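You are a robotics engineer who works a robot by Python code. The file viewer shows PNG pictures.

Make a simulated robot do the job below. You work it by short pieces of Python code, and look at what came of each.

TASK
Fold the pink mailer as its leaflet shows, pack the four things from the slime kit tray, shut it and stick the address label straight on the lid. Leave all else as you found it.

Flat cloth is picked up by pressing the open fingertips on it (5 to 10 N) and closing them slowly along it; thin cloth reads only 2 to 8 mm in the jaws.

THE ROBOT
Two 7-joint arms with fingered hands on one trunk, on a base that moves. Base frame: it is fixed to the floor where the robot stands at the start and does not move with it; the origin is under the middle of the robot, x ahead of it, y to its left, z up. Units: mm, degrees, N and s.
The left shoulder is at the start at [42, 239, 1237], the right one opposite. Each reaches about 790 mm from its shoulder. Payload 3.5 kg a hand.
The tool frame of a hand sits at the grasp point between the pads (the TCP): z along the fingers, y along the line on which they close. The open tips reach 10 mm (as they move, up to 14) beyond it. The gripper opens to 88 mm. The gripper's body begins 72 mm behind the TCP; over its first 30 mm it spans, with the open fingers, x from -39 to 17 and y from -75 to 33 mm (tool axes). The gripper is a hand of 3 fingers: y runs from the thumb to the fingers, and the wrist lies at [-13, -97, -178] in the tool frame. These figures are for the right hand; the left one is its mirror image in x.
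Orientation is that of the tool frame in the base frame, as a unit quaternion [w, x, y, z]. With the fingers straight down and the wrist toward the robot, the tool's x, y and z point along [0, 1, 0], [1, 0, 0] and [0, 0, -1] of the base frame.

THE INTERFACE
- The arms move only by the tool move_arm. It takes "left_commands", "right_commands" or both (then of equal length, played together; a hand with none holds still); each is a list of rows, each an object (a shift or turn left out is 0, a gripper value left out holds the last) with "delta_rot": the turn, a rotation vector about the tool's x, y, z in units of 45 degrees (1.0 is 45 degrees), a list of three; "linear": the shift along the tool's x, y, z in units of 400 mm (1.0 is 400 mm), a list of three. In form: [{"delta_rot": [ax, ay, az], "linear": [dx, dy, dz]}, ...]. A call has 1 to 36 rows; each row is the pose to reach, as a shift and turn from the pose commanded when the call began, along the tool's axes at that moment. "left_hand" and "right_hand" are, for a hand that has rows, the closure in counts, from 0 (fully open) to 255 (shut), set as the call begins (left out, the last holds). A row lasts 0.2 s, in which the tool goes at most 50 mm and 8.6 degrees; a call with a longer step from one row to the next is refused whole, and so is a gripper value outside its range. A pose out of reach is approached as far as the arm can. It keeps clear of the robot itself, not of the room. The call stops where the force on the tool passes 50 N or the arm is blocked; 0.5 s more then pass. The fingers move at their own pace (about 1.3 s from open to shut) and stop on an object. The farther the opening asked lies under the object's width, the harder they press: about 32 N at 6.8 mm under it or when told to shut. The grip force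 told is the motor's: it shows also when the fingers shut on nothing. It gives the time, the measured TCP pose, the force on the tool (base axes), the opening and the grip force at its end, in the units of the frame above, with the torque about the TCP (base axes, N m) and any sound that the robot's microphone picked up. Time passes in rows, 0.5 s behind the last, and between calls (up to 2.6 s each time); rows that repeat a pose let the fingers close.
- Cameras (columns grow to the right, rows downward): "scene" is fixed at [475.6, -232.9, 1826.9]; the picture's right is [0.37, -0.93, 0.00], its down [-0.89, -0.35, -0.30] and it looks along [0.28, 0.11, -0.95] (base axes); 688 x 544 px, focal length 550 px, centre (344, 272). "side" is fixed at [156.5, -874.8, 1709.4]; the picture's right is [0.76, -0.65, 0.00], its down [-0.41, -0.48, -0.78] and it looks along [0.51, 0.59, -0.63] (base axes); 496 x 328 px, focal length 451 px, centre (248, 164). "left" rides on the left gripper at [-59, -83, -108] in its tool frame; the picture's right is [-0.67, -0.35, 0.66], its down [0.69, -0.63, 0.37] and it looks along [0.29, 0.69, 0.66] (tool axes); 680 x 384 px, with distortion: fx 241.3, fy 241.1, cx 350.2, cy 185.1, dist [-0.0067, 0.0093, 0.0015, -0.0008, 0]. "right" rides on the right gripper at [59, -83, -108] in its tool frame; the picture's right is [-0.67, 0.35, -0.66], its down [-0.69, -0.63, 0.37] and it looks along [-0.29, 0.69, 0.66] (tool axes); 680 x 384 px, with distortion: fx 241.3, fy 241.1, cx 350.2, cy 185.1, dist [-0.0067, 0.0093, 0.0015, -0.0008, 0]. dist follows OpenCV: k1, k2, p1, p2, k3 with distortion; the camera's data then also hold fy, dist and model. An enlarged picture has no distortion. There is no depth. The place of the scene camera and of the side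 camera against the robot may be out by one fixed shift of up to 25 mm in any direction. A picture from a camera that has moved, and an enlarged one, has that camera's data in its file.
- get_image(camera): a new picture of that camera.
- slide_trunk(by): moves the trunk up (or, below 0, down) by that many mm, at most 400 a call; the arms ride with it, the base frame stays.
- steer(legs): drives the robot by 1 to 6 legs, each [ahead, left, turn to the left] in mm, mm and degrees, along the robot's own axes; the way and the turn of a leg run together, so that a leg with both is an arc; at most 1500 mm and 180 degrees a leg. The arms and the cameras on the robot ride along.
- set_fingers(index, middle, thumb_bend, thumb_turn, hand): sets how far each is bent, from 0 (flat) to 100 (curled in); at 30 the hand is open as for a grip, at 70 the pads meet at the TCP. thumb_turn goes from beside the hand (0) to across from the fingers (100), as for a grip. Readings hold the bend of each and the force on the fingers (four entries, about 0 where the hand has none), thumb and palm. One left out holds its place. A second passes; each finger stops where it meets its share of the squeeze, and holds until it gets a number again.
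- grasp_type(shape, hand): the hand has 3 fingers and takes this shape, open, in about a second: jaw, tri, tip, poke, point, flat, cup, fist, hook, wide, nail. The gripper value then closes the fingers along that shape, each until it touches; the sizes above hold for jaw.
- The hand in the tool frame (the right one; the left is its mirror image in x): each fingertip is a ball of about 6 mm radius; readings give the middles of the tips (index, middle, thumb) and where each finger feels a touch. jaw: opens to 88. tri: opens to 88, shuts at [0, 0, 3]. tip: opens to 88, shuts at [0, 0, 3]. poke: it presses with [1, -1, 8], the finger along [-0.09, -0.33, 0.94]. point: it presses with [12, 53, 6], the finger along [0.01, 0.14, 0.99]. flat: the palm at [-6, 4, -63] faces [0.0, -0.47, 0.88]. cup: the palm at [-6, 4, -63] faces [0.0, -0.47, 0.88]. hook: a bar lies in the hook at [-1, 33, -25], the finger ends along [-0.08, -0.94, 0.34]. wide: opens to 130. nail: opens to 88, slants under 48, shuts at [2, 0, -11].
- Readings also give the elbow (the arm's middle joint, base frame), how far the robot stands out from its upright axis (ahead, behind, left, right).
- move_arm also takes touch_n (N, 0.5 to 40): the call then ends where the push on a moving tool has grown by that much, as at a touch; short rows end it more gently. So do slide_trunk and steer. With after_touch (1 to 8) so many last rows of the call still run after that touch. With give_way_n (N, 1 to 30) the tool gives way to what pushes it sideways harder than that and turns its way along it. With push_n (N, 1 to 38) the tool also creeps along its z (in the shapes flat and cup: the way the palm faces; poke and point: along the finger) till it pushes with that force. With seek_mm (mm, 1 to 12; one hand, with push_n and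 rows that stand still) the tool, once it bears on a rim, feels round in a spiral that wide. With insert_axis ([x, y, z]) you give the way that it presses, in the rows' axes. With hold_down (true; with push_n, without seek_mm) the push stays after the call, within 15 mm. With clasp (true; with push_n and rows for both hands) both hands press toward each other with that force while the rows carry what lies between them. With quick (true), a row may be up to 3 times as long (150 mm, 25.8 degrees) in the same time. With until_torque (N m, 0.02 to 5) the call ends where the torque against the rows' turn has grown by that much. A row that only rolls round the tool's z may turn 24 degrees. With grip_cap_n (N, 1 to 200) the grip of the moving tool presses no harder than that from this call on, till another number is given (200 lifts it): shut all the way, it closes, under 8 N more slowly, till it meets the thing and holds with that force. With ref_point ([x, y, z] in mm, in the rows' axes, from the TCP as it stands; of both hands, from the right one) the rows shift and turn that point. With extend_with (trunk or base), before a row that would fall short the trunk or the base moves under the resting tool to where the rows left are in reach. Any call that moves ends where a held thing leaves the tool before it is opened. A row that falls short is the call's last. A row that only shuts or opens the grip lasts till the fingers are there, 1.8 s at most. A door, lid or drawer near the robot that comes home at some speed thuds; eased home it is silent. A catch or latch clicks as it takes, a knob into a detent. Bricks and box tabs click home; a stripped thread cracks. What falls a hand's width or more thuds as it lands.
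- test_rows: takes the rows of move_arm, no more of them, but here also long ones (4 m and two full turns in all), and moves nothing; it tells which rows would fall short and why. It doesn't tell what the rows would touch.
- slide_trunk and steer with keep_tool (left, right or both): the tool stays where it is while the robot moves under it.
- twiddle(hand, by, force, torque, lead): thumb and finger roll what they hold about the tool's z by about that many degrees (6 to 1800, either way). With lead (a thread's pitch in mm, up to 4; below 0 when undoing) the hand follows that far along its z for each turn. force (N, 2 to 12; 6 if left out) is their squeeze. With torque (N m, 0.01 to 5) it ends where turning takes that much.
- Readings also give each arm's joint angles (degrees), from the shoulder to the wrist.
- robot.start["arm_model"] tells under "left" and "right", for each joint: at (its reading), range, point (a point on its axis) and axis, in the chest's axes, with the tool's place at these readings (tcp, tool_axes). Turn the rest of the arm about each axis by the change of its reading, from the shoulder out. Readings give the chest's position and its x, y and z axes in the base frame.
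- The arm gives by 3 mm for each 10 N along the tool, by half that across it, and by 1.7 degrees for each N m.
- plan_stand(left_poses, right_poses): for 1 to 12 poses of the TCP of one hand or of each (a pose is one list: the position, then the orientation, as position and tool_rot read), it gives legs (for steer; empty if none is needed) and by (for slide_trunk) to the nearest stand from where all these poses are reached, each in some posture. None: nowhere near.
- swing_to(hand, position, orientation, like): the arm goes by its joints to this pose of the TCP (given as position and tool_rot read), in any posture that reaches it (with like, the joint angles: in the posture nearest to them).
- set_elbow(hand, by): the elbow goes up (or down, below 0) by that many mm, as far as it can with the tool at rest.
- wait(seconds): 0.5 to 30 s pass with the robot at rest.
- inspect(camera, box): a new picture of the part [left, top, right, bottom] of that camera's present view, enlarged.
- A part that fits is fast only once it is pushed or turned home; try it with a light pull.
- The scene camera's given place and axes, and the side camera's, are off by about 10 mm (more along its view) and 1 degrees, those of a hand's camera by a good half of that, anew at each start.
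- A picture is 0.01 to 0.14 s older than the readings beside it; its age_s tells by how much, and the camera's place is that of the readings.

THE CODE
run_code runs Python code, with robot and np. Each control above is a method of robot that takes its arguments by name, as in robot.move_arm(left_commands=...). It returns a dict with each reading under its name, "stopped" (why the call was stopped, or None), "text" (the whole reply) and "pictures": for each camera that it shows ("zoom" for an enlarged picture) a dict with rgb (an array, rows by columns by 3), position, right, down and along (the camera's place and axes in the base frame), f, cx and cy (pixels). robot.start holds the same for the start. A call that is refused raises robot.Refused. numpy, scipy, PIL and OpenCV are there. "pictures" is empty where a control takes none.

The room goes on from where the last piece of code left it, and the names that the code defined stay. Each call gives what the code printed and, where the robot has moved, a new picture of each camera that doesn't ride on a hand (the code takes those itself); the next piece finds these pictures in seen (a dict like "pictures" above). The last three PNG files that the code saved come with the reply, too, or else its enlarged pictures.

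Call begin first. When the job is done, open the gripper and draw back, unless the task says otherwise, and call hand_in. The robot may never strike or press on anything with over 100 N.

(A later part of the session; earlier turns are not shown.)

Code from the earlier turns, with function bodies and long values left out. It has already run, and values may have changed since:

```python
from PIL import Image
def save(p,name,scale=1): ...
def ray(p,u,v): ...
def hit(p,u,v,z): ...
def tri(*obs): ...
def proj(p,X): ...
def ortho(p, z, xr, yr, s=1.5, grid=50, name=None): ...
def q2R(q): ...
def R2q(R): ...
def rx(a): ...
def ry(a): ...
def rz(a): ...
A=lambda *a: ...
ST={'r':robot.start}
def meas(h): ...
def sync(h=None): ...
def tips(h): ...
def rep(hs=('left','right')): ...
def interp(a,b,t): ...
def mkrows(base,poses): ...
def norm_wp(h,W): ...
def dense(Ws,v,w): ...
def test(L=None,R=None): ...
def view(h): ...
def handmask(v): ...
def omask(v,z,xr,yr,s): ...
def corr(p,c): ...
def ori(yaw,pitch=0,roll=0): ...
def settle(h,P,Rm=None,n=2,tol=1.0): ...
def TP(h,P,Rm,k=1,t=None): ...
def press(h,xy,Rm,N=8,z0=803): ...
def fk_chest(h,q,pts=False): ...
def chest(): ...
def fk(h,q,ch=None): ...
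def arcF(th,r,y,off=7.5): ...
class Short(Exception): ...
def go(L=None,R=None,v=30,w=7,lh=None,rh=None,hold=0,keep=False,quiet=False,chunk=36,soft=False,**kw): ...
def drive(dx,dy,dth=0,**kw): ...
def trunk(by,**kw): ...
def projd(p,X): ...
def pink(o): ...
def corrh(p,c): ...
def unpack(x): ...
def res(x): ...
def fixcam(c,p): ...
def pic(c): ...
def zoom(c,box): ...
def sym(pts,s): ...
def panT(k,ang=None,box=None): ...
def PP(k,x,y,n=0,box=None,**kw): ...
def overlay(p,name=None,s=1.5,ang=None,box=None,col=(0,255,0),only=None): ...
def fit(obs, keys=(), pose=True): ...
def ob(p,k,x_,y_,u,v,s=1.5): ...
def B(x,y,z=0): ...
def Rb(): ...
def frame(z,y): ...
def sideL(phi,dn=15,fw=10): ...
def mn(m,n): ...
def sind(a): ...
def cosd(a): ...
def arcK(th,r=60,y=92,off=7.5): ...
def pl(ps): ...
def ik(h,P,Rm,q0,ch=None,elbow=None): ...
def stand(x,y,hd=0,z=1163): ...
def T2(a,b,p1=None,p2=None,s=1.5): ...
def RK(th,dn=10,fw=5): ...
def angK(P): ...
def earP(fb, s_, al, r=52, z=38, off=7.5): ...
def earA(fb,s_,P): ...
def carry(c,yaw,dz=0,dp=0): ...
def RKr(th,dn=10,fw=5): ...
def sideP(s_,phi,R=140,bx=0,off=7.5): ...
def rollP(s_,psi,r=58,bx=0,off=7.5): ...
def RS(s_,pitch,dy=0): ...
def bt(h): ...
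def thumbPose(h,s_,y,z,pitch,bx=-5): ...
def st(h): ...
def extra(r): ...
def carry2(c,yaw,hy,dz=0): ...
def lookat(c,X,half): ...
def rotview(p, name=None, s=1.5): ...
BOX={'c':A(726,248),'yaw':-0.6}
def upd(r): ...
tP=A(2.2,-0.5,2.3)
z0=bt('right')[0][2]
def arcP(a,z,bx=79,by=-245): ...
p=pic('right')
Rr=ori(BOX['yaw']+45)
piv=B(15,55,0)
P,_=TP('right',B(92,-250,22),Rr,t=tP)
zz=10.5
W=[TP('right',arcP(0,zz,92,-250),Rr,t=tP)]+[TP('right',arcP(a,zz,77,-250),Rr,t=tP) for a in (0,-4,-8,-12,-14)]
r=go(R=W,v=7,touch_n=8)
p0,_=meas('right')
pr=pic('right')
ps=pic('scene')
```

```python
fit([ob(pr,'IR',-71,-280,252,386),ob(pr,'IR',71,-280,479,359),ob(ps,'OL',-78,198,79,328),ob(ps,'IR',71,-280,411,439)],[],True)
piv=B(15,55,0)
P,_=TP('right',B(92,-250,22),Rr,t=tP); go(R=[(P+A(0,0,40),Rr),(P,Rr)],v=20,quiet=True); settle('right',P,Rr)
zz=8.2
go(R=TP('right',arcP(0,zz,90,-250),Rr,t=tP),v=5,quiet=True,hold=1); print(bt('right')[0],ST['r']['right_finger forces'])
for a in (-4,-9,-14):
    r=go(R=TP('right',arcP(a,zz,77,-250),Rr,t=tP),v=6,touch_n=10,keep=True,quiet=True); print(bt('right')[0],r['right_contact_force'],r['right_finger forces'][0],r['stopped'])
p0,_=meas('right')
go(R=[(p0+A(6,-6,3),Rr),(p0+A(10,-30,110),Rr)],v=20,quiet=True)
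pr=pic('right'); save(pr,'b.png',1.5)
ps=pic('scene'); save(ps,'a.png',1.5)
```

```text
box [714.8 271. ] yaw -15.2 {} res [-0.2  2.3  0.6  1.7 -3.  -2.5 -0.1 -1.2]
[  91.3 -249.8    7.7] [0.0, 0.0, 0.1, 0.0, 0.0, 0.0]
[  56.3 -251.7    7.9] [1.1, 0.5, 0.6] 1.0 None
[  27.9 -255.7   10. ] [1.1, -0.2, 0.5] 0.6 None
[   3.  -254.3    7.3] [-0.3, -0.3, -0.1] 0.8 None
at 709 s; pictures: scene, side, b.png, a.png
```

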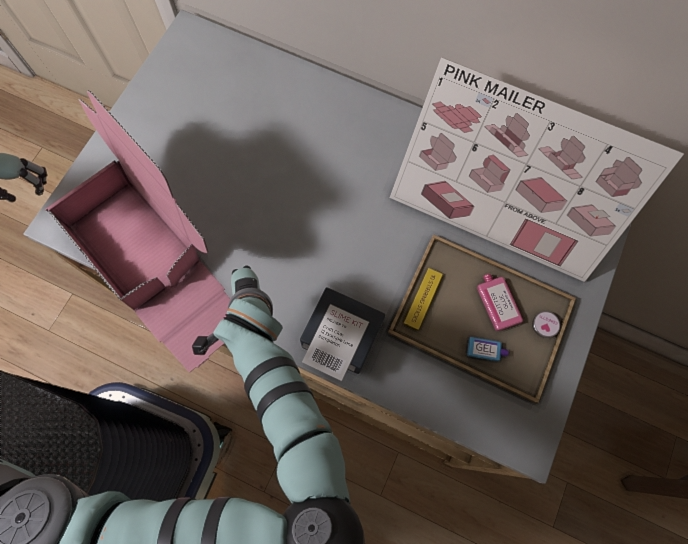

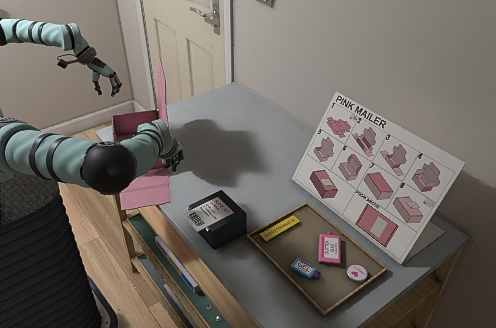

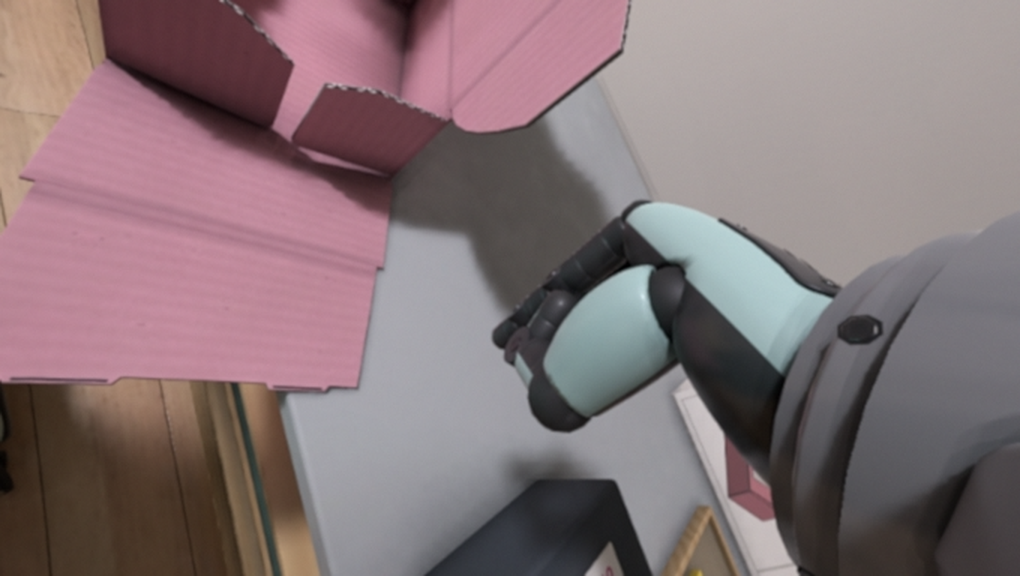

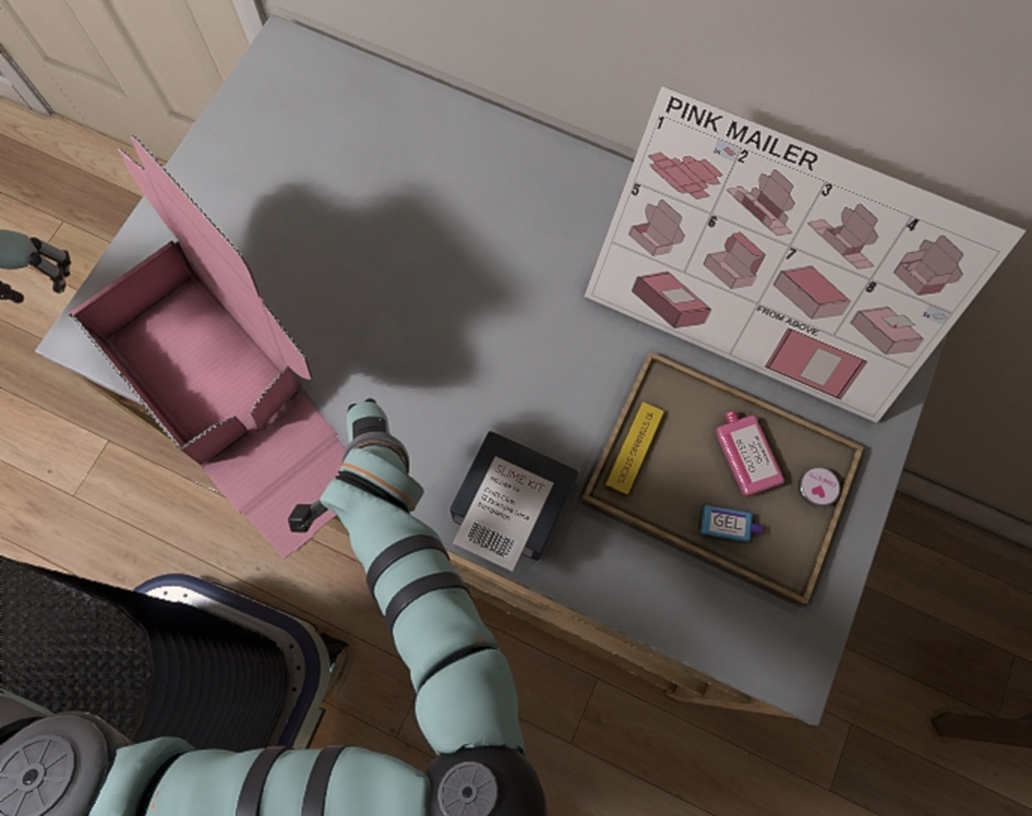

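```python
BOX['yaw']=-29
fit([ob(ps,'IR',-71,-280,286,558),ob(pr,'IR',71,-280,358,387),ob(ps,'OL',-78,198,69,313),ob(pr,'OR',78,-198,384,267),ob(pr,'OR',-78,-198,20,177)],[],True)
overlay(ps,'a.png')
r=upd(robot.grasp_type(shape='jaw',hand='right'))
r=upd(robot.set_fingers(hand='right',index=15,middle=15,thumb_bend=61)); print(r['right_fingertips'],r['right_bend'])
r=upd(robot.grasp_type(shape='poke',hand='left')); print(r['left_fingertips'])
print(B(0,-283),B(-20,-258),B(0,40))
```

```text
box [698.6 284.1] yaw -26.5 {} res [-2.7  1.  -0.1  1.  -1.8  0.6 -0.1  1.7  1.5  0.2]
[[7.3, 65.4, -6.2], [-9.3, 70.2, -2.2], [3.6, -18.3, 1.7]] [15.0, 15.0, 60.0, 97.0]
[[-1.6, 4.2, 4.4], [8.2, -2.4, -37.3], [-9.7, 1.4, -31.4]]
[572.2  30.8 779. ] [565.5  62.1 779. ] [716.4 319.9 779. ]
at 713 s; pictures: scene, side, a.png
```

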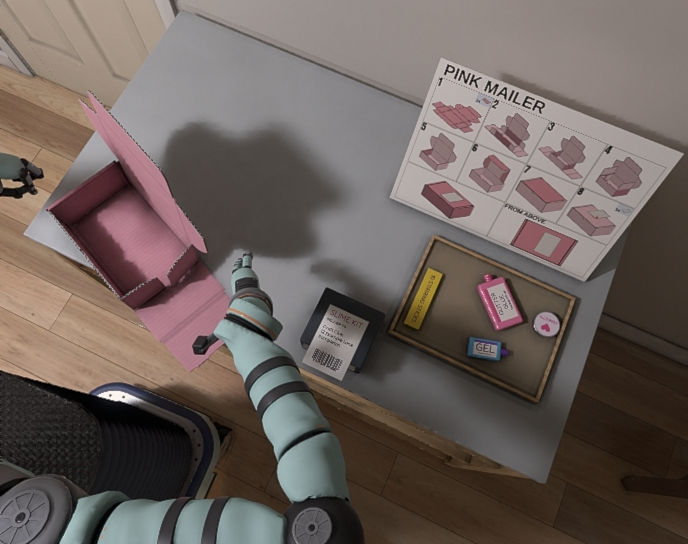

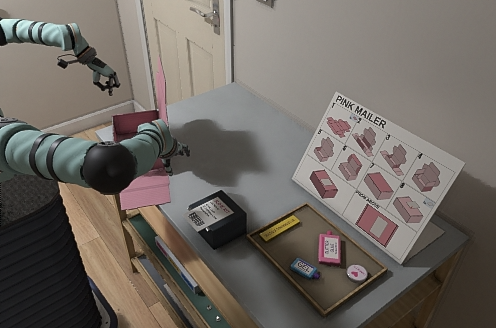

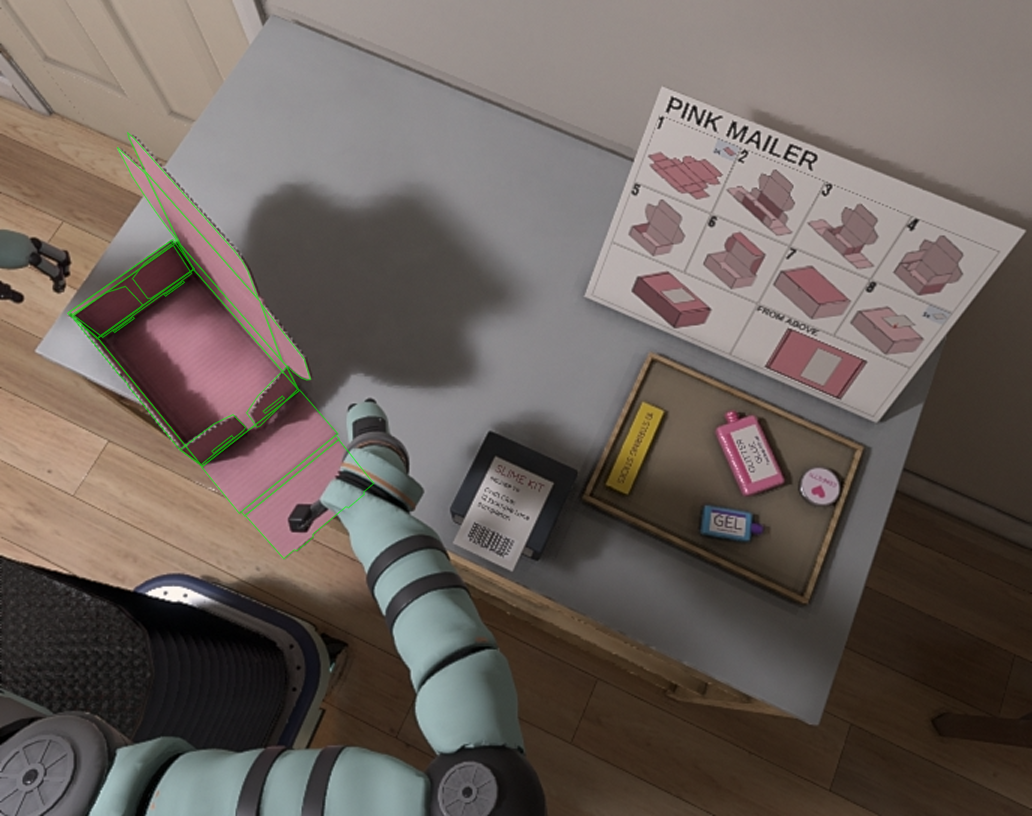

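```python
RLp=ori(BOX['yaw']-20)
c_=B(0,40,0)
go(L=[(A(c_[0]-10,c_[1]+10,930),RLp)],v=25,quiet=True)
go(L=[(A(c_[0],c_[1],830),RLp)],v=20,quiet=True)
press('left',c_[:2],RLp,N=16); print('L',bt('left')[0],ST['r']['left_contact_force'])
tF=A(-1,68,-4); Rs=RS(-1,30)
W=[TP('right',B(-20,-330,110),Rs,t=tF),TP('right',B(-20,-312,-28),Rs,t=tF),TP('right',B(-20,-264,-28),Rs,t=tF)]
test(R=W)
```

```text
left p [716.1 319.7 791.9] err [ 0.1  0.5 -0.2] rerr 0.5 F [ 0.8 -1.  16.6] w 0.0 ff [16.6, 0.0, 0.0, 0.1, 0.1, 0.0]
L [-1.5 37.7  9. ] [0.8, -1.0, 16.6]
every row is in reach
right fingertips at the last pose, as now bent (base frame): [[553.0, 59.0, 752.0], [570.0, 57.0, 750.0], [526.0, -3.0, 703.0]]
at 720 s; pictures: scene, side
```

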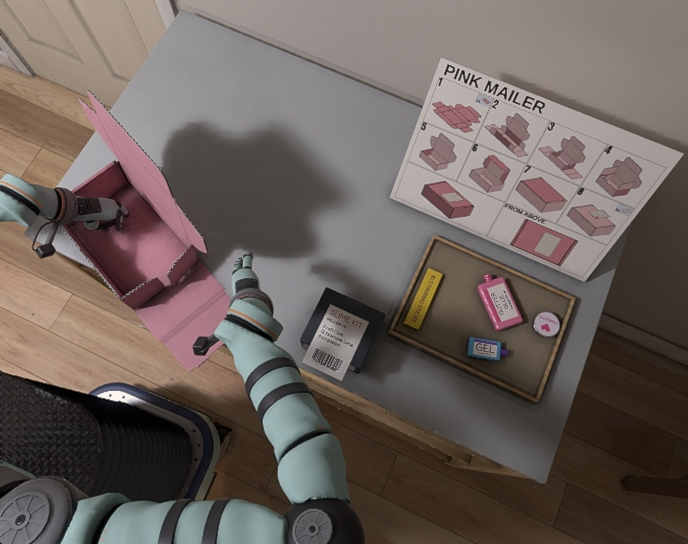

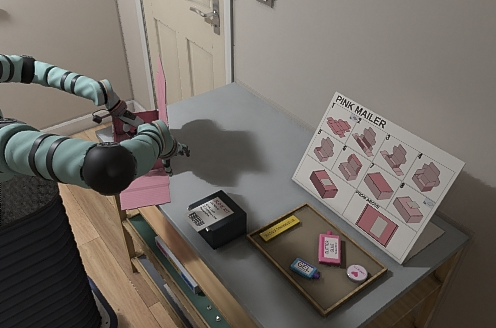

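```python
go(R=W[:2],v=22,quiet=True); print(bt('right').ravel())
go(R=W[2:],v=10,quiet=True); st('right')
go(R=[TP('right',sideP(-1,ph,R=142,bx=-18),Rs,t=tF) for ph in (0,10,20,30)],v=10); st('right')
pr=pic('right'); save(pr,'b.png',1.5)
```

```text
[ -26.6 -316.3  -26.1   -9.9 -309.9  -27.8  -23.9 -383.8  -75.4]
  bend [15.0, 15.0, 60.0, 97.0] ff [0.1, 0.0, 0.0, 0.0, 0.0, 0.0] F [0.0, 0.6, -0.7]
   [ -27.7 -267.2  -26.6  -11.  -260.8  -28.3  -25.  -334.7  -75.9]
right p [547.1  22.6 806.1] err [ 0.2 -0.1 -0.9] rerr 0.7 F [-0.3 -0.8 -0.9] w 68.8 ff [0.0, 1.0, 0.0, 0.0, 0.1, 0.0]
  bend [15.0, 13.0, 60.0, 97.0] ff [0.0, 1.0, 0.0, 0.0, 0.1, 0.0] F [-0.3, -0.8, -0.9]
   [ -25.4 -247.7   65.   -11.5 -239.4   67.8  -22.8 -315.5   16.6]
at 730 s; pictures: scene, side, b.png
```

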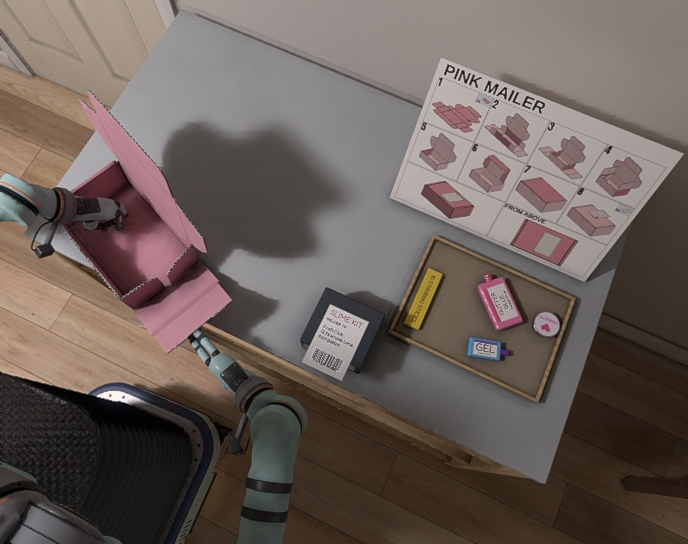

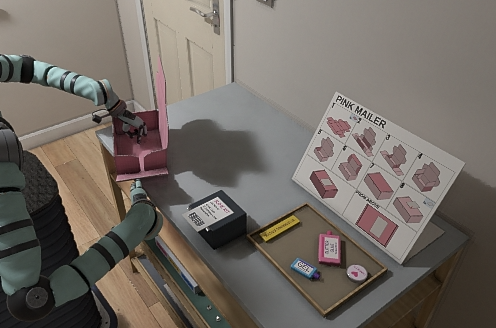

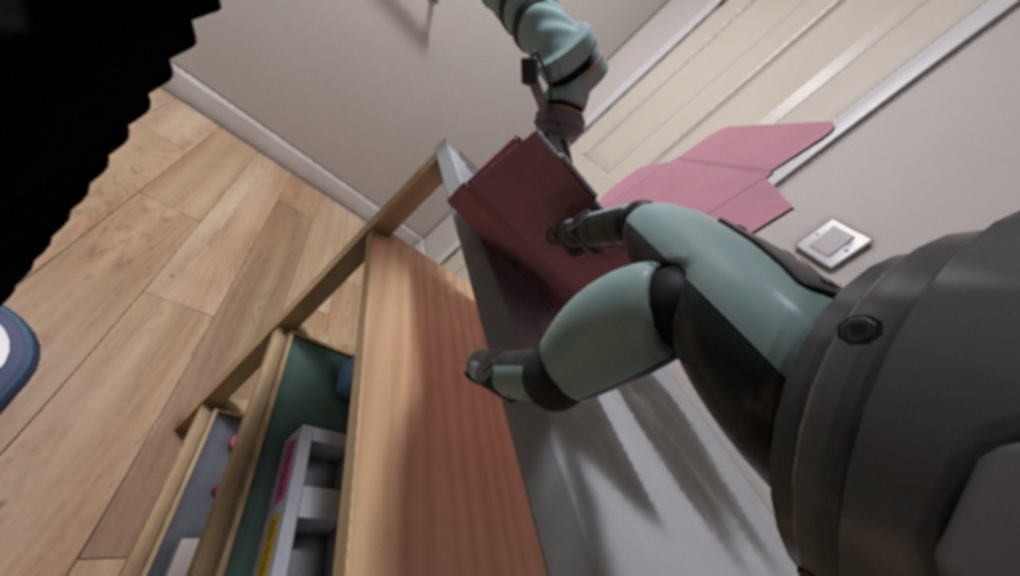

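```python
go(R=[TP('right',sideP(-1,ph,R=140,bx=bx_),Rs,t=tF) for ph,bx_ in ((40,-14),(50,-10),(60,-6),(70,-3),(80,-3),(90,-3))],v=10,keep=True); st('right');print(ST['r']['left_contact_force'])
pr=pic('right'); save(pr,'b.png',1.5)
p=lookat('scene',B(0,-118,60),80); save(p,'a.png',1.5)
p=pic('left'); save(p,'c.png',1.5)
```

```text
right p [612.9 123.5 882.4] err [-0.7  0.8 -0.1] rerr 0.6 F [-0.5 -1.1 -0.1] w 69.0 ff [0.0, 0.6, 0.0, 0.0, 0.0, 0.0]
  bend [15.0, 11.0, 59.0, 97.0] ff [0.0, 0.6, 0.0, 0.0, 0.0, 0.0] F [-0.5, -1.1, -0.1]
   [ -11.6 -128.1  141.5   10.3 -118.9  147.1   -8.9 -196.3   92.5]
[-2.9, 3.7, 16.9]
at 735 s; pictures: scene, side, b.png, a.png, c.png
```

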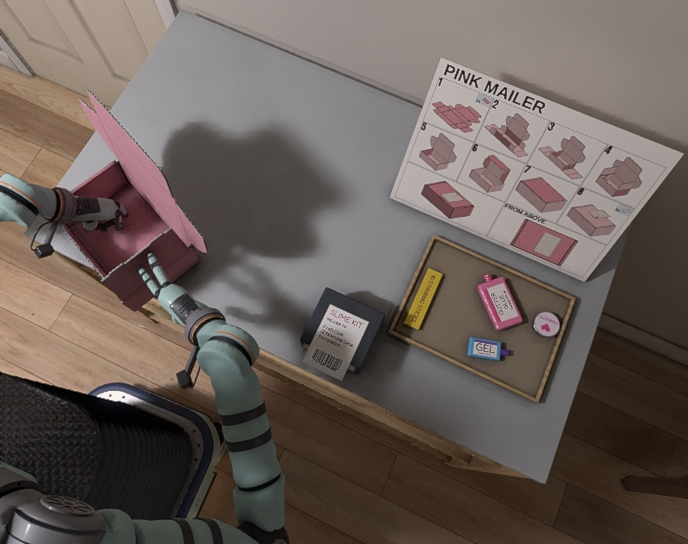

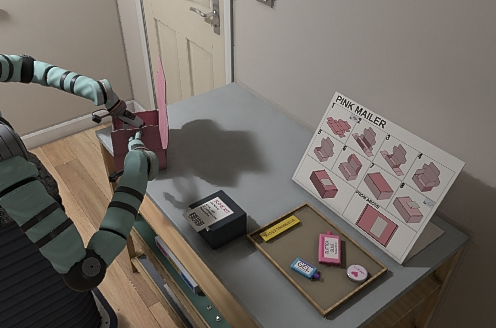

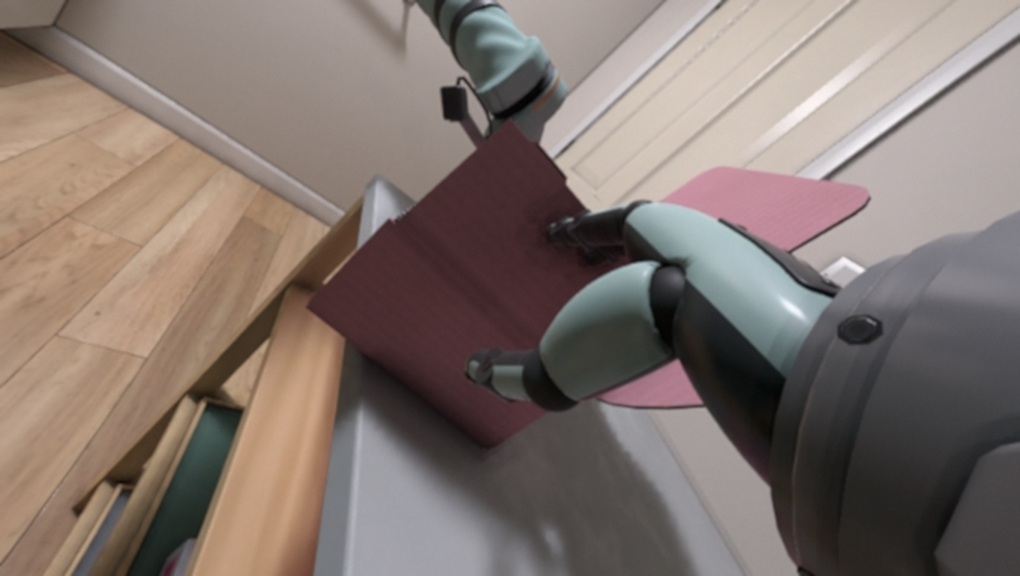

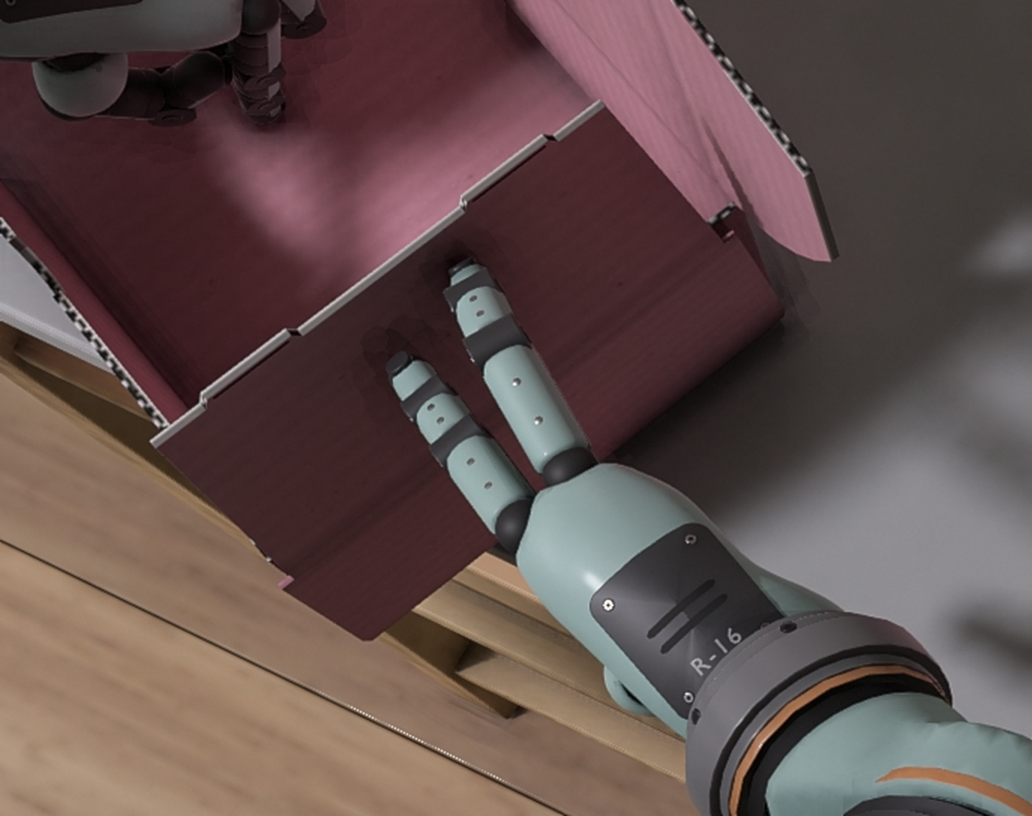

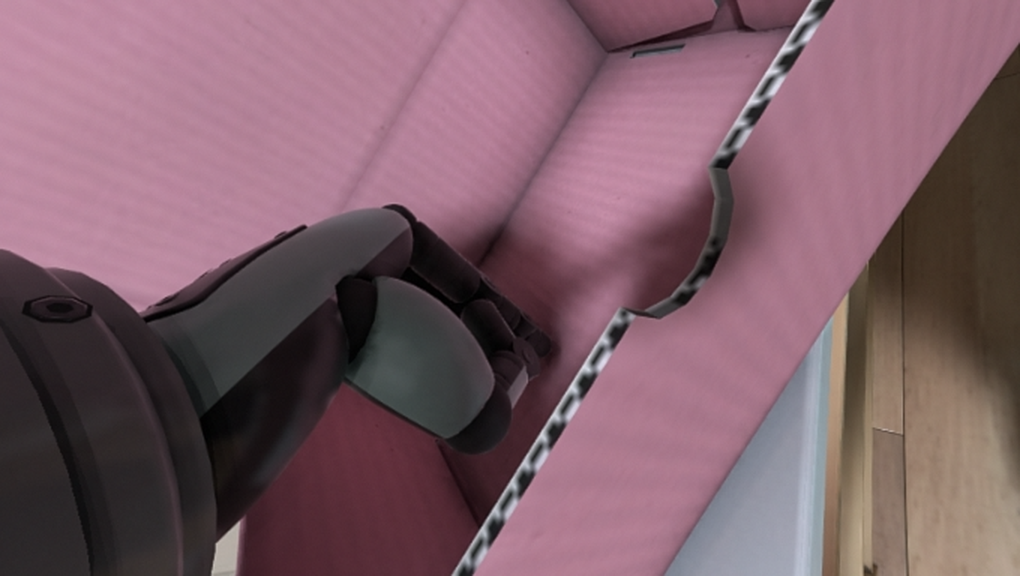

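```python
tT=A(3.4,-18,2.5)
W=[TP('right',rollP(-1,ps_,r=56,bx=-3),Rs,t=tF) for ps_ in (15,30,45,60)]
go(R=W,v=8,keep=True); st('right')
r=upd(robot.set_fingers(hand='right',index=17,middle=19)); st('right')
go(R=thumbPose('right',-1,127,59,30,bx=-7),v=6,keep=True); st('right')
pr=pic('right'); save(pr,'b.png',1.5)
p=lookat('scene',B(0,-118,60),80); save(p,'a.png',1.5)
```

```text
right p [639.9 175.1 863. ] err [ 1.4  2.6 -0.1] rerr 0.3 F [-0.5 -1.3  0.2] w 68.5 ff [0.0, 1.6, 0.0, 0.0, 0.1, 0.1]
  bend [15.0, 17.0, 60.0, 97.0] ff [0.0, 1.6, 0.0, 0.0, 0.1, 0.1] F [-0.5, -1.3, 0.2]
   [ -10.9  -70.   122.2    8.7  -64.2  119.4   -7.7 -136.9   73.4]
  bend [16.0, 17.0, 60.0, 97.0] ff [0.0, 1.6, 0.1, 0.1, 0.0, 0.0] F [1.3, -1.1, 1.4]
   [  -9.6  -70.3  121.5    6.1  -66.1  121.2   -7.3 -137.1   73.3]
right p [646.  187.5 848.9] err [ 0.9  2.6 -0.3] rerr 0.4 F [-1.5 -2.4  2.2] w 68.3 ff [0.0, 1.7, 0.0, 0.0, 1.3, 0.0]
  bend [16.0, 18.0, 60.0, 97.0] ff [0.0, 1.7, 0.0, 0.0, 1.3, 0.0] F [-1.5, -2.4, 2.2]
   [ -10.2  -56.2  107.4    5.6  -52.9  105.4   -8.1 -124.4   57.7]
at 740 s; pictures: scene, side, b.png, a.png
```

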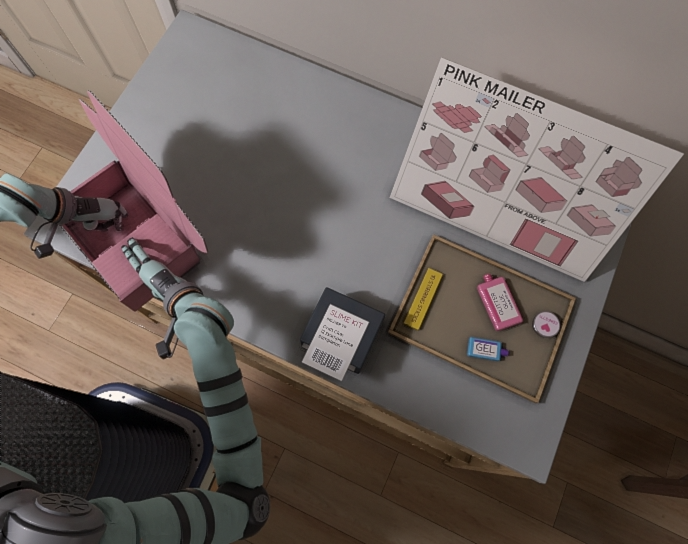

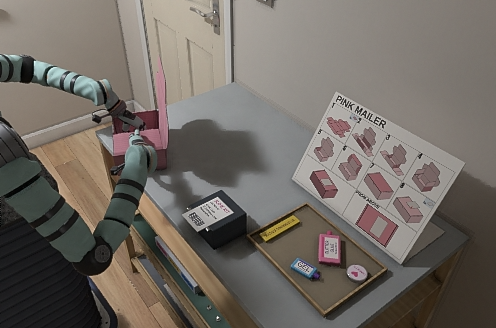

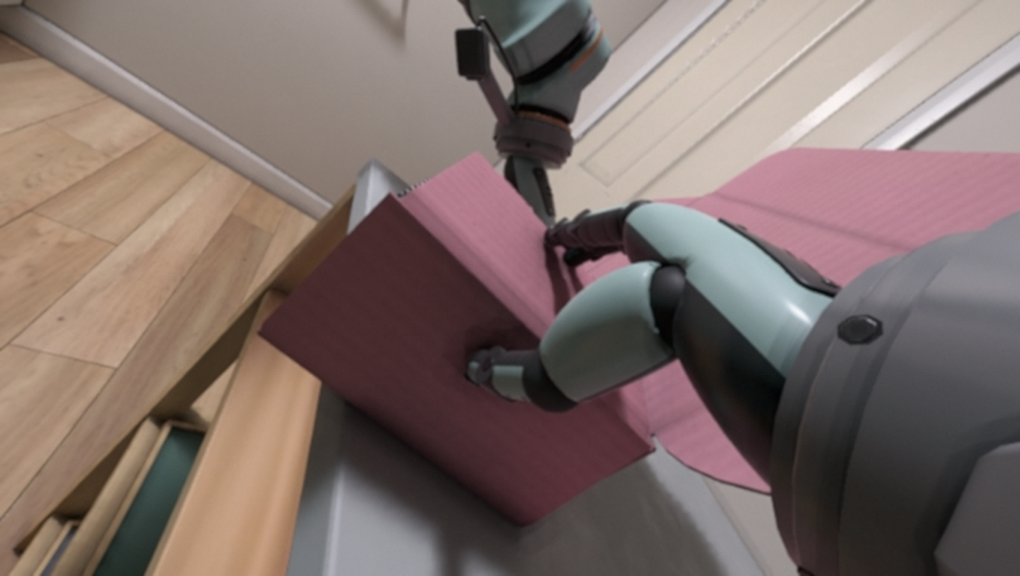

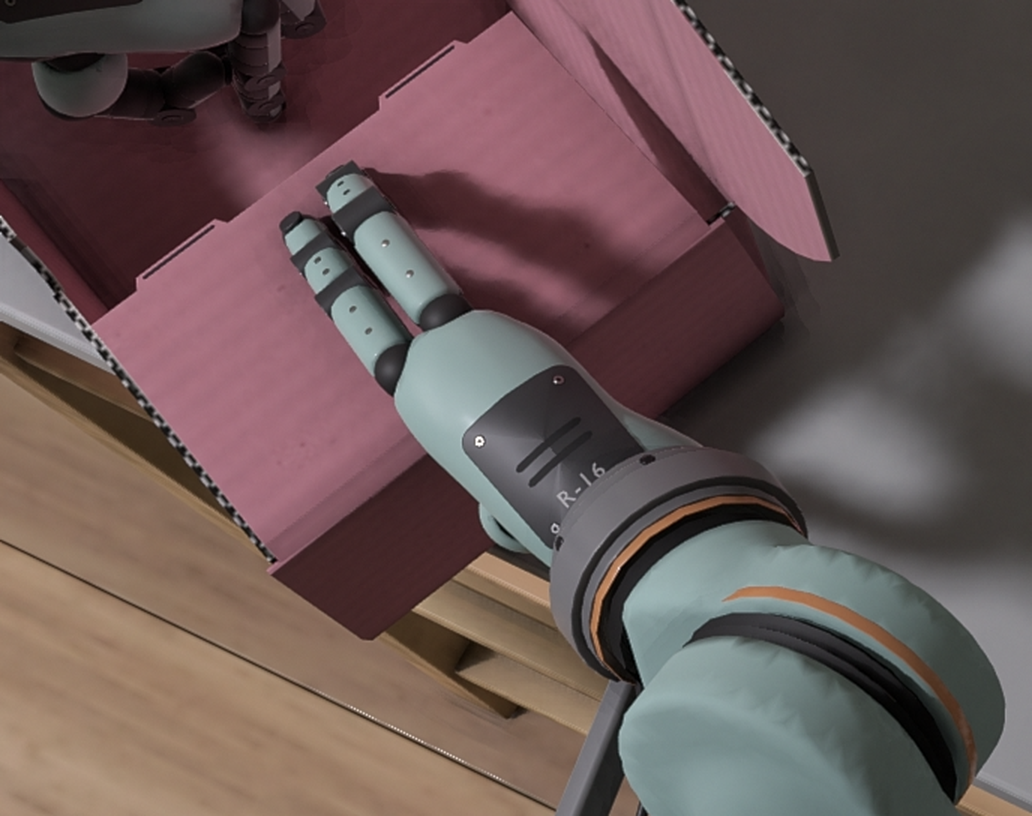

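```python
def rstep(f,z,pitch,y=128):
    go(R=thumbPose('right',-1,y,z,pitch,bx=-7),v=6,w=4,keep=True,quiet=True)
    if f: upd(robot.set_fingers(hand='right',index=f,middle=f))
    st('right')
rstep(25,59,22); rstep(30,56,12); rstep(38,50,5)
pr=pic('right'); save(pr,'b.png',1.5)
p=lookat('scene',B(0,-118,60),80); save(p,'a.png',1.5)
p=pic('left'); save(p,'c.png',1.5)
```

```text
bend [25.0, 24.0, 68.0, 97.0] ff [0.0, 1.9, 0.1, 0.1, 6.2, 0.0] F [-1.5, -4.3, 5.6]
   [  -9.6  -60.5   89.8    4.9  -55.9   86.9   -9.7 -123.8   57.6]
  bend [32.0, 35.0, 39.0, 97.0] ff [0.0, 2.6, 0.0, 0.0, 7.1, 0.0] F [-2.0, -4.3, 6.6]
   [  -9.3  -62.8   68.9    6.3  -64.9   68.    -9.4 -124.1   54.9]
  bend [31.0, 37.0, 68.0, 97.0] ff [0.0, 1.9, 0.0, 0.0, 1.8, 0.0] F [-0.7, -0.5, 1.9]
   [  -9.4  -58.5   53.8    5.8  -66.7   52.   -10.1 -125.1   45.9]
at 746 s; pictures: scene, side, b.png, a.png, c.png
```

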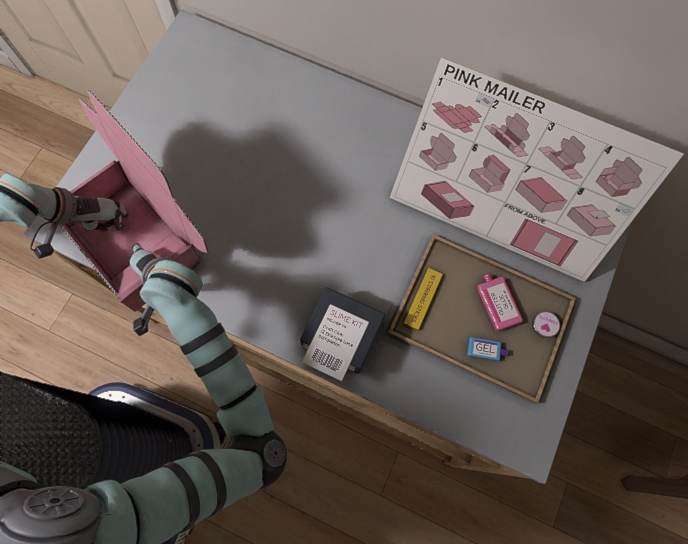

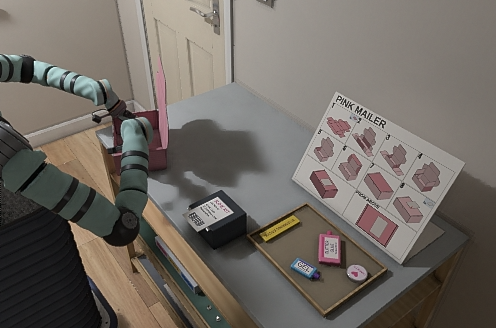

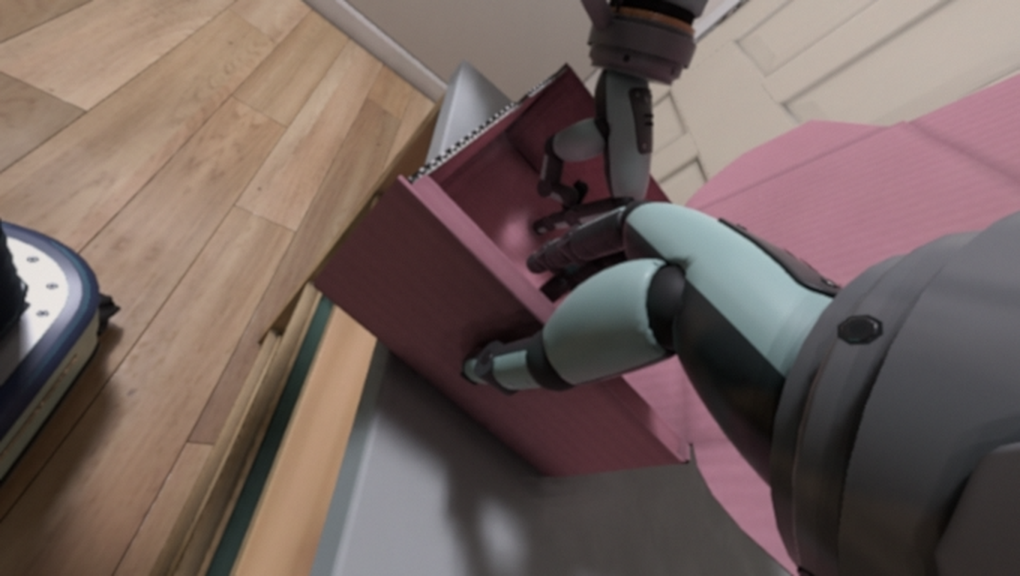

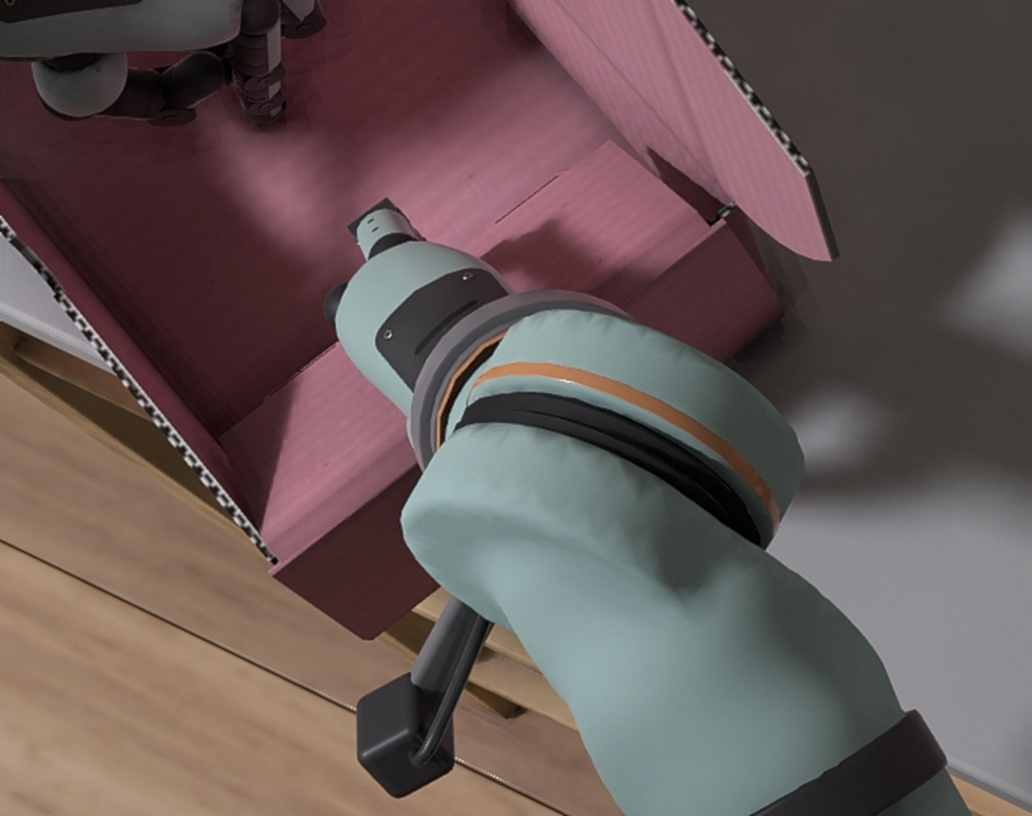

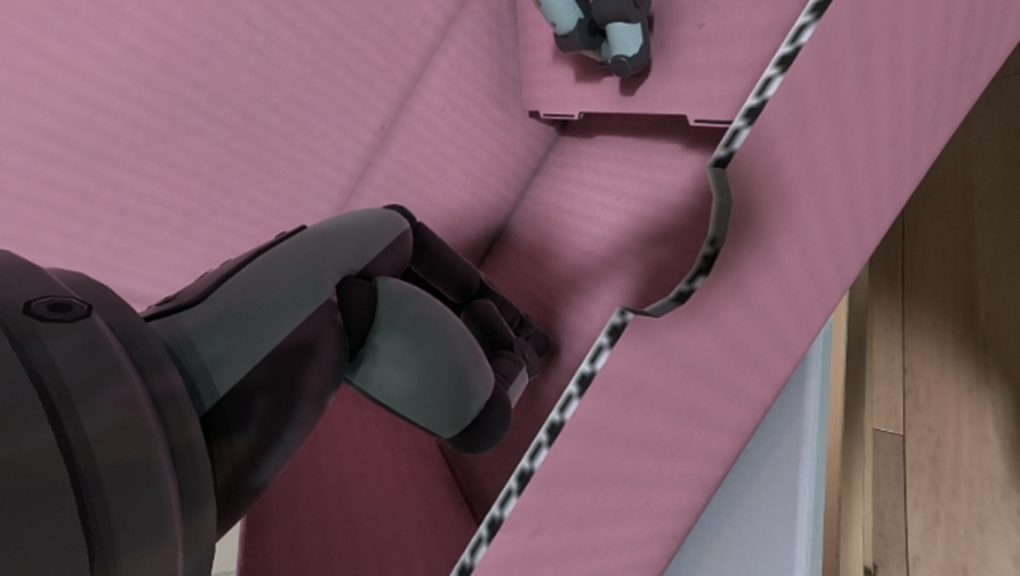

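```python
r=upd(robot.set_fingers(hand='right',index=42,middle=42)); st('right')
rstep(50,43,2,y=129); rstep(58,36,0,y=129); rstep(64,31,0,y=129)
pr=pic('right'); save(pr,'b.png',1.5)
p=zoom('left',[370,0,550,100]); save(p,'c.png',1.5)
```

```text
bend [33.0, 41.0, 36.0, 97.0] ff [0.0, 1.6, 0.0, 0.0, 2.1, 0.0] F [-0.2, -1.3, 2.1]
   [  -9.1  -61.6   53.1    4.2  -70.2   54.   -10.1 -125.1   45.8]
  bend [49.0, 49.0, 68.0, 98.0] ff [0.5, 1.1, 0.0, 0.1, 3.5, 0.0] F [-1.5, -1.3, 2.2]
   [ -10.1  -80.5   42.6    4.1  -80.4   41.9  -10.1 -126.1   39.2]
  bend [58.0, 60.0, 67.0, 98.0] ff [0.6, 1.6, 0.0, 0.1, 3.4, 0.0] F [0.1, -1.2, 2.1]
   [  -9.3  -90.2   32.4    6.3  -91.2   33.8   -8.  -125.3   31.4]
  bend [61.0, 62.0, 68.0, 98.0] ff [1.2, 1.3, 0.0, 0.0, 3.8, 0.1] F [-0.4, -0.7, 2.0]
   [ -11.7  -96.5   28.9    3.8  -97.4   29.9  -10.6 -125.9   28.6]
at 755 s; pictures: scene, side, b.png, c.png
```

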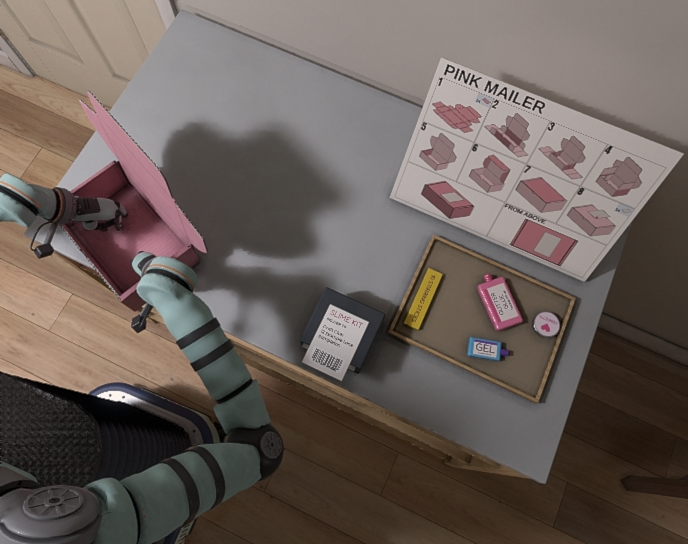

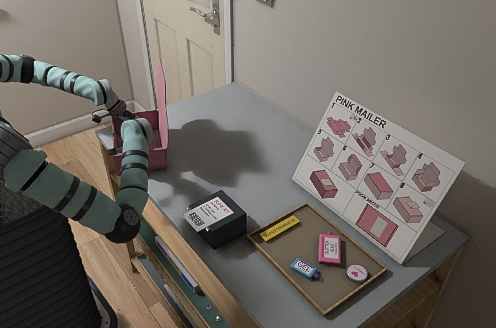

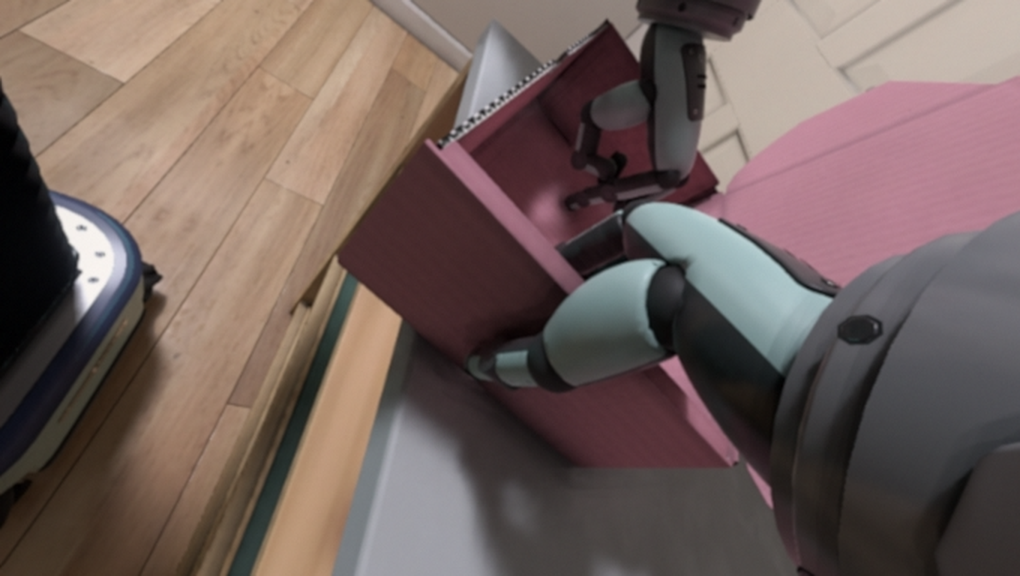

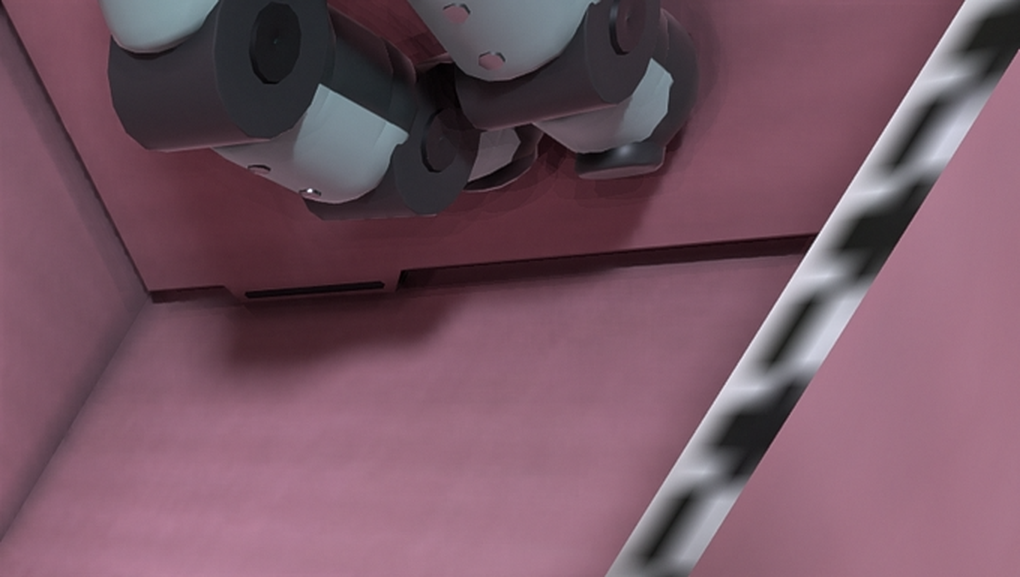

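```python
ims=[]
for f in (67,70,73,76):
    r=upd(robot.set_fingers(hand='right',index=f,middle=f)); extra(r); st('right')
    p=zoom('left',[385,15,475,66]); ims.append(np.asarray(p['rgb']))
im=np.vstack([np.hstack(ims[:2]),np.hstack(ims[2:])]); Image.fromarray(im.astype(np.uint8)).save('a.png')
```

```text
bend [64.0, 64.0, 69.0, 98.0] ff [2.2, 3.6, 0.0, 0.1, 4.7, 0.0] F [1.3, 1.1, 1.8]
   [  -9.2  -96.3   28.5    4.6  -97.4   27.4   -9.8 -125.9   27.9]
  bend [64.0, 65.0, 70.0, 98.0] ff [4.5, 3.8, 0.0, 0.0, 5.4, 0.0] F [1.2, 2.1, 3.1]
   [ -11.5 -100.1   29.     4.6  -99.5   28.5   -9.9 -124.5   28.3]
  bend [65.0, 68.0, 70.0, 98.0] ff [2.0, 4.8, 0.1, 0.0, 5.0, 0.0] F [1.6, 0.9, 1.7]
   [ -10.6  -99.8   28.1    3.1 -100.8   27.5  -10.3 -124.7   26.9]
  bend [71.0, 72.0, 70.0, 99.0] ff [1.8, 4.5, 0.0, 0.1, 6.3, 0.0] F [-0.8, 0.5, -0.2]
   [ -10.7 -105.9   29.5    2.6 -106.2   31.   -10.4 -123.6   26.4]
at 760 s; pictures: scene, side, a.png
```

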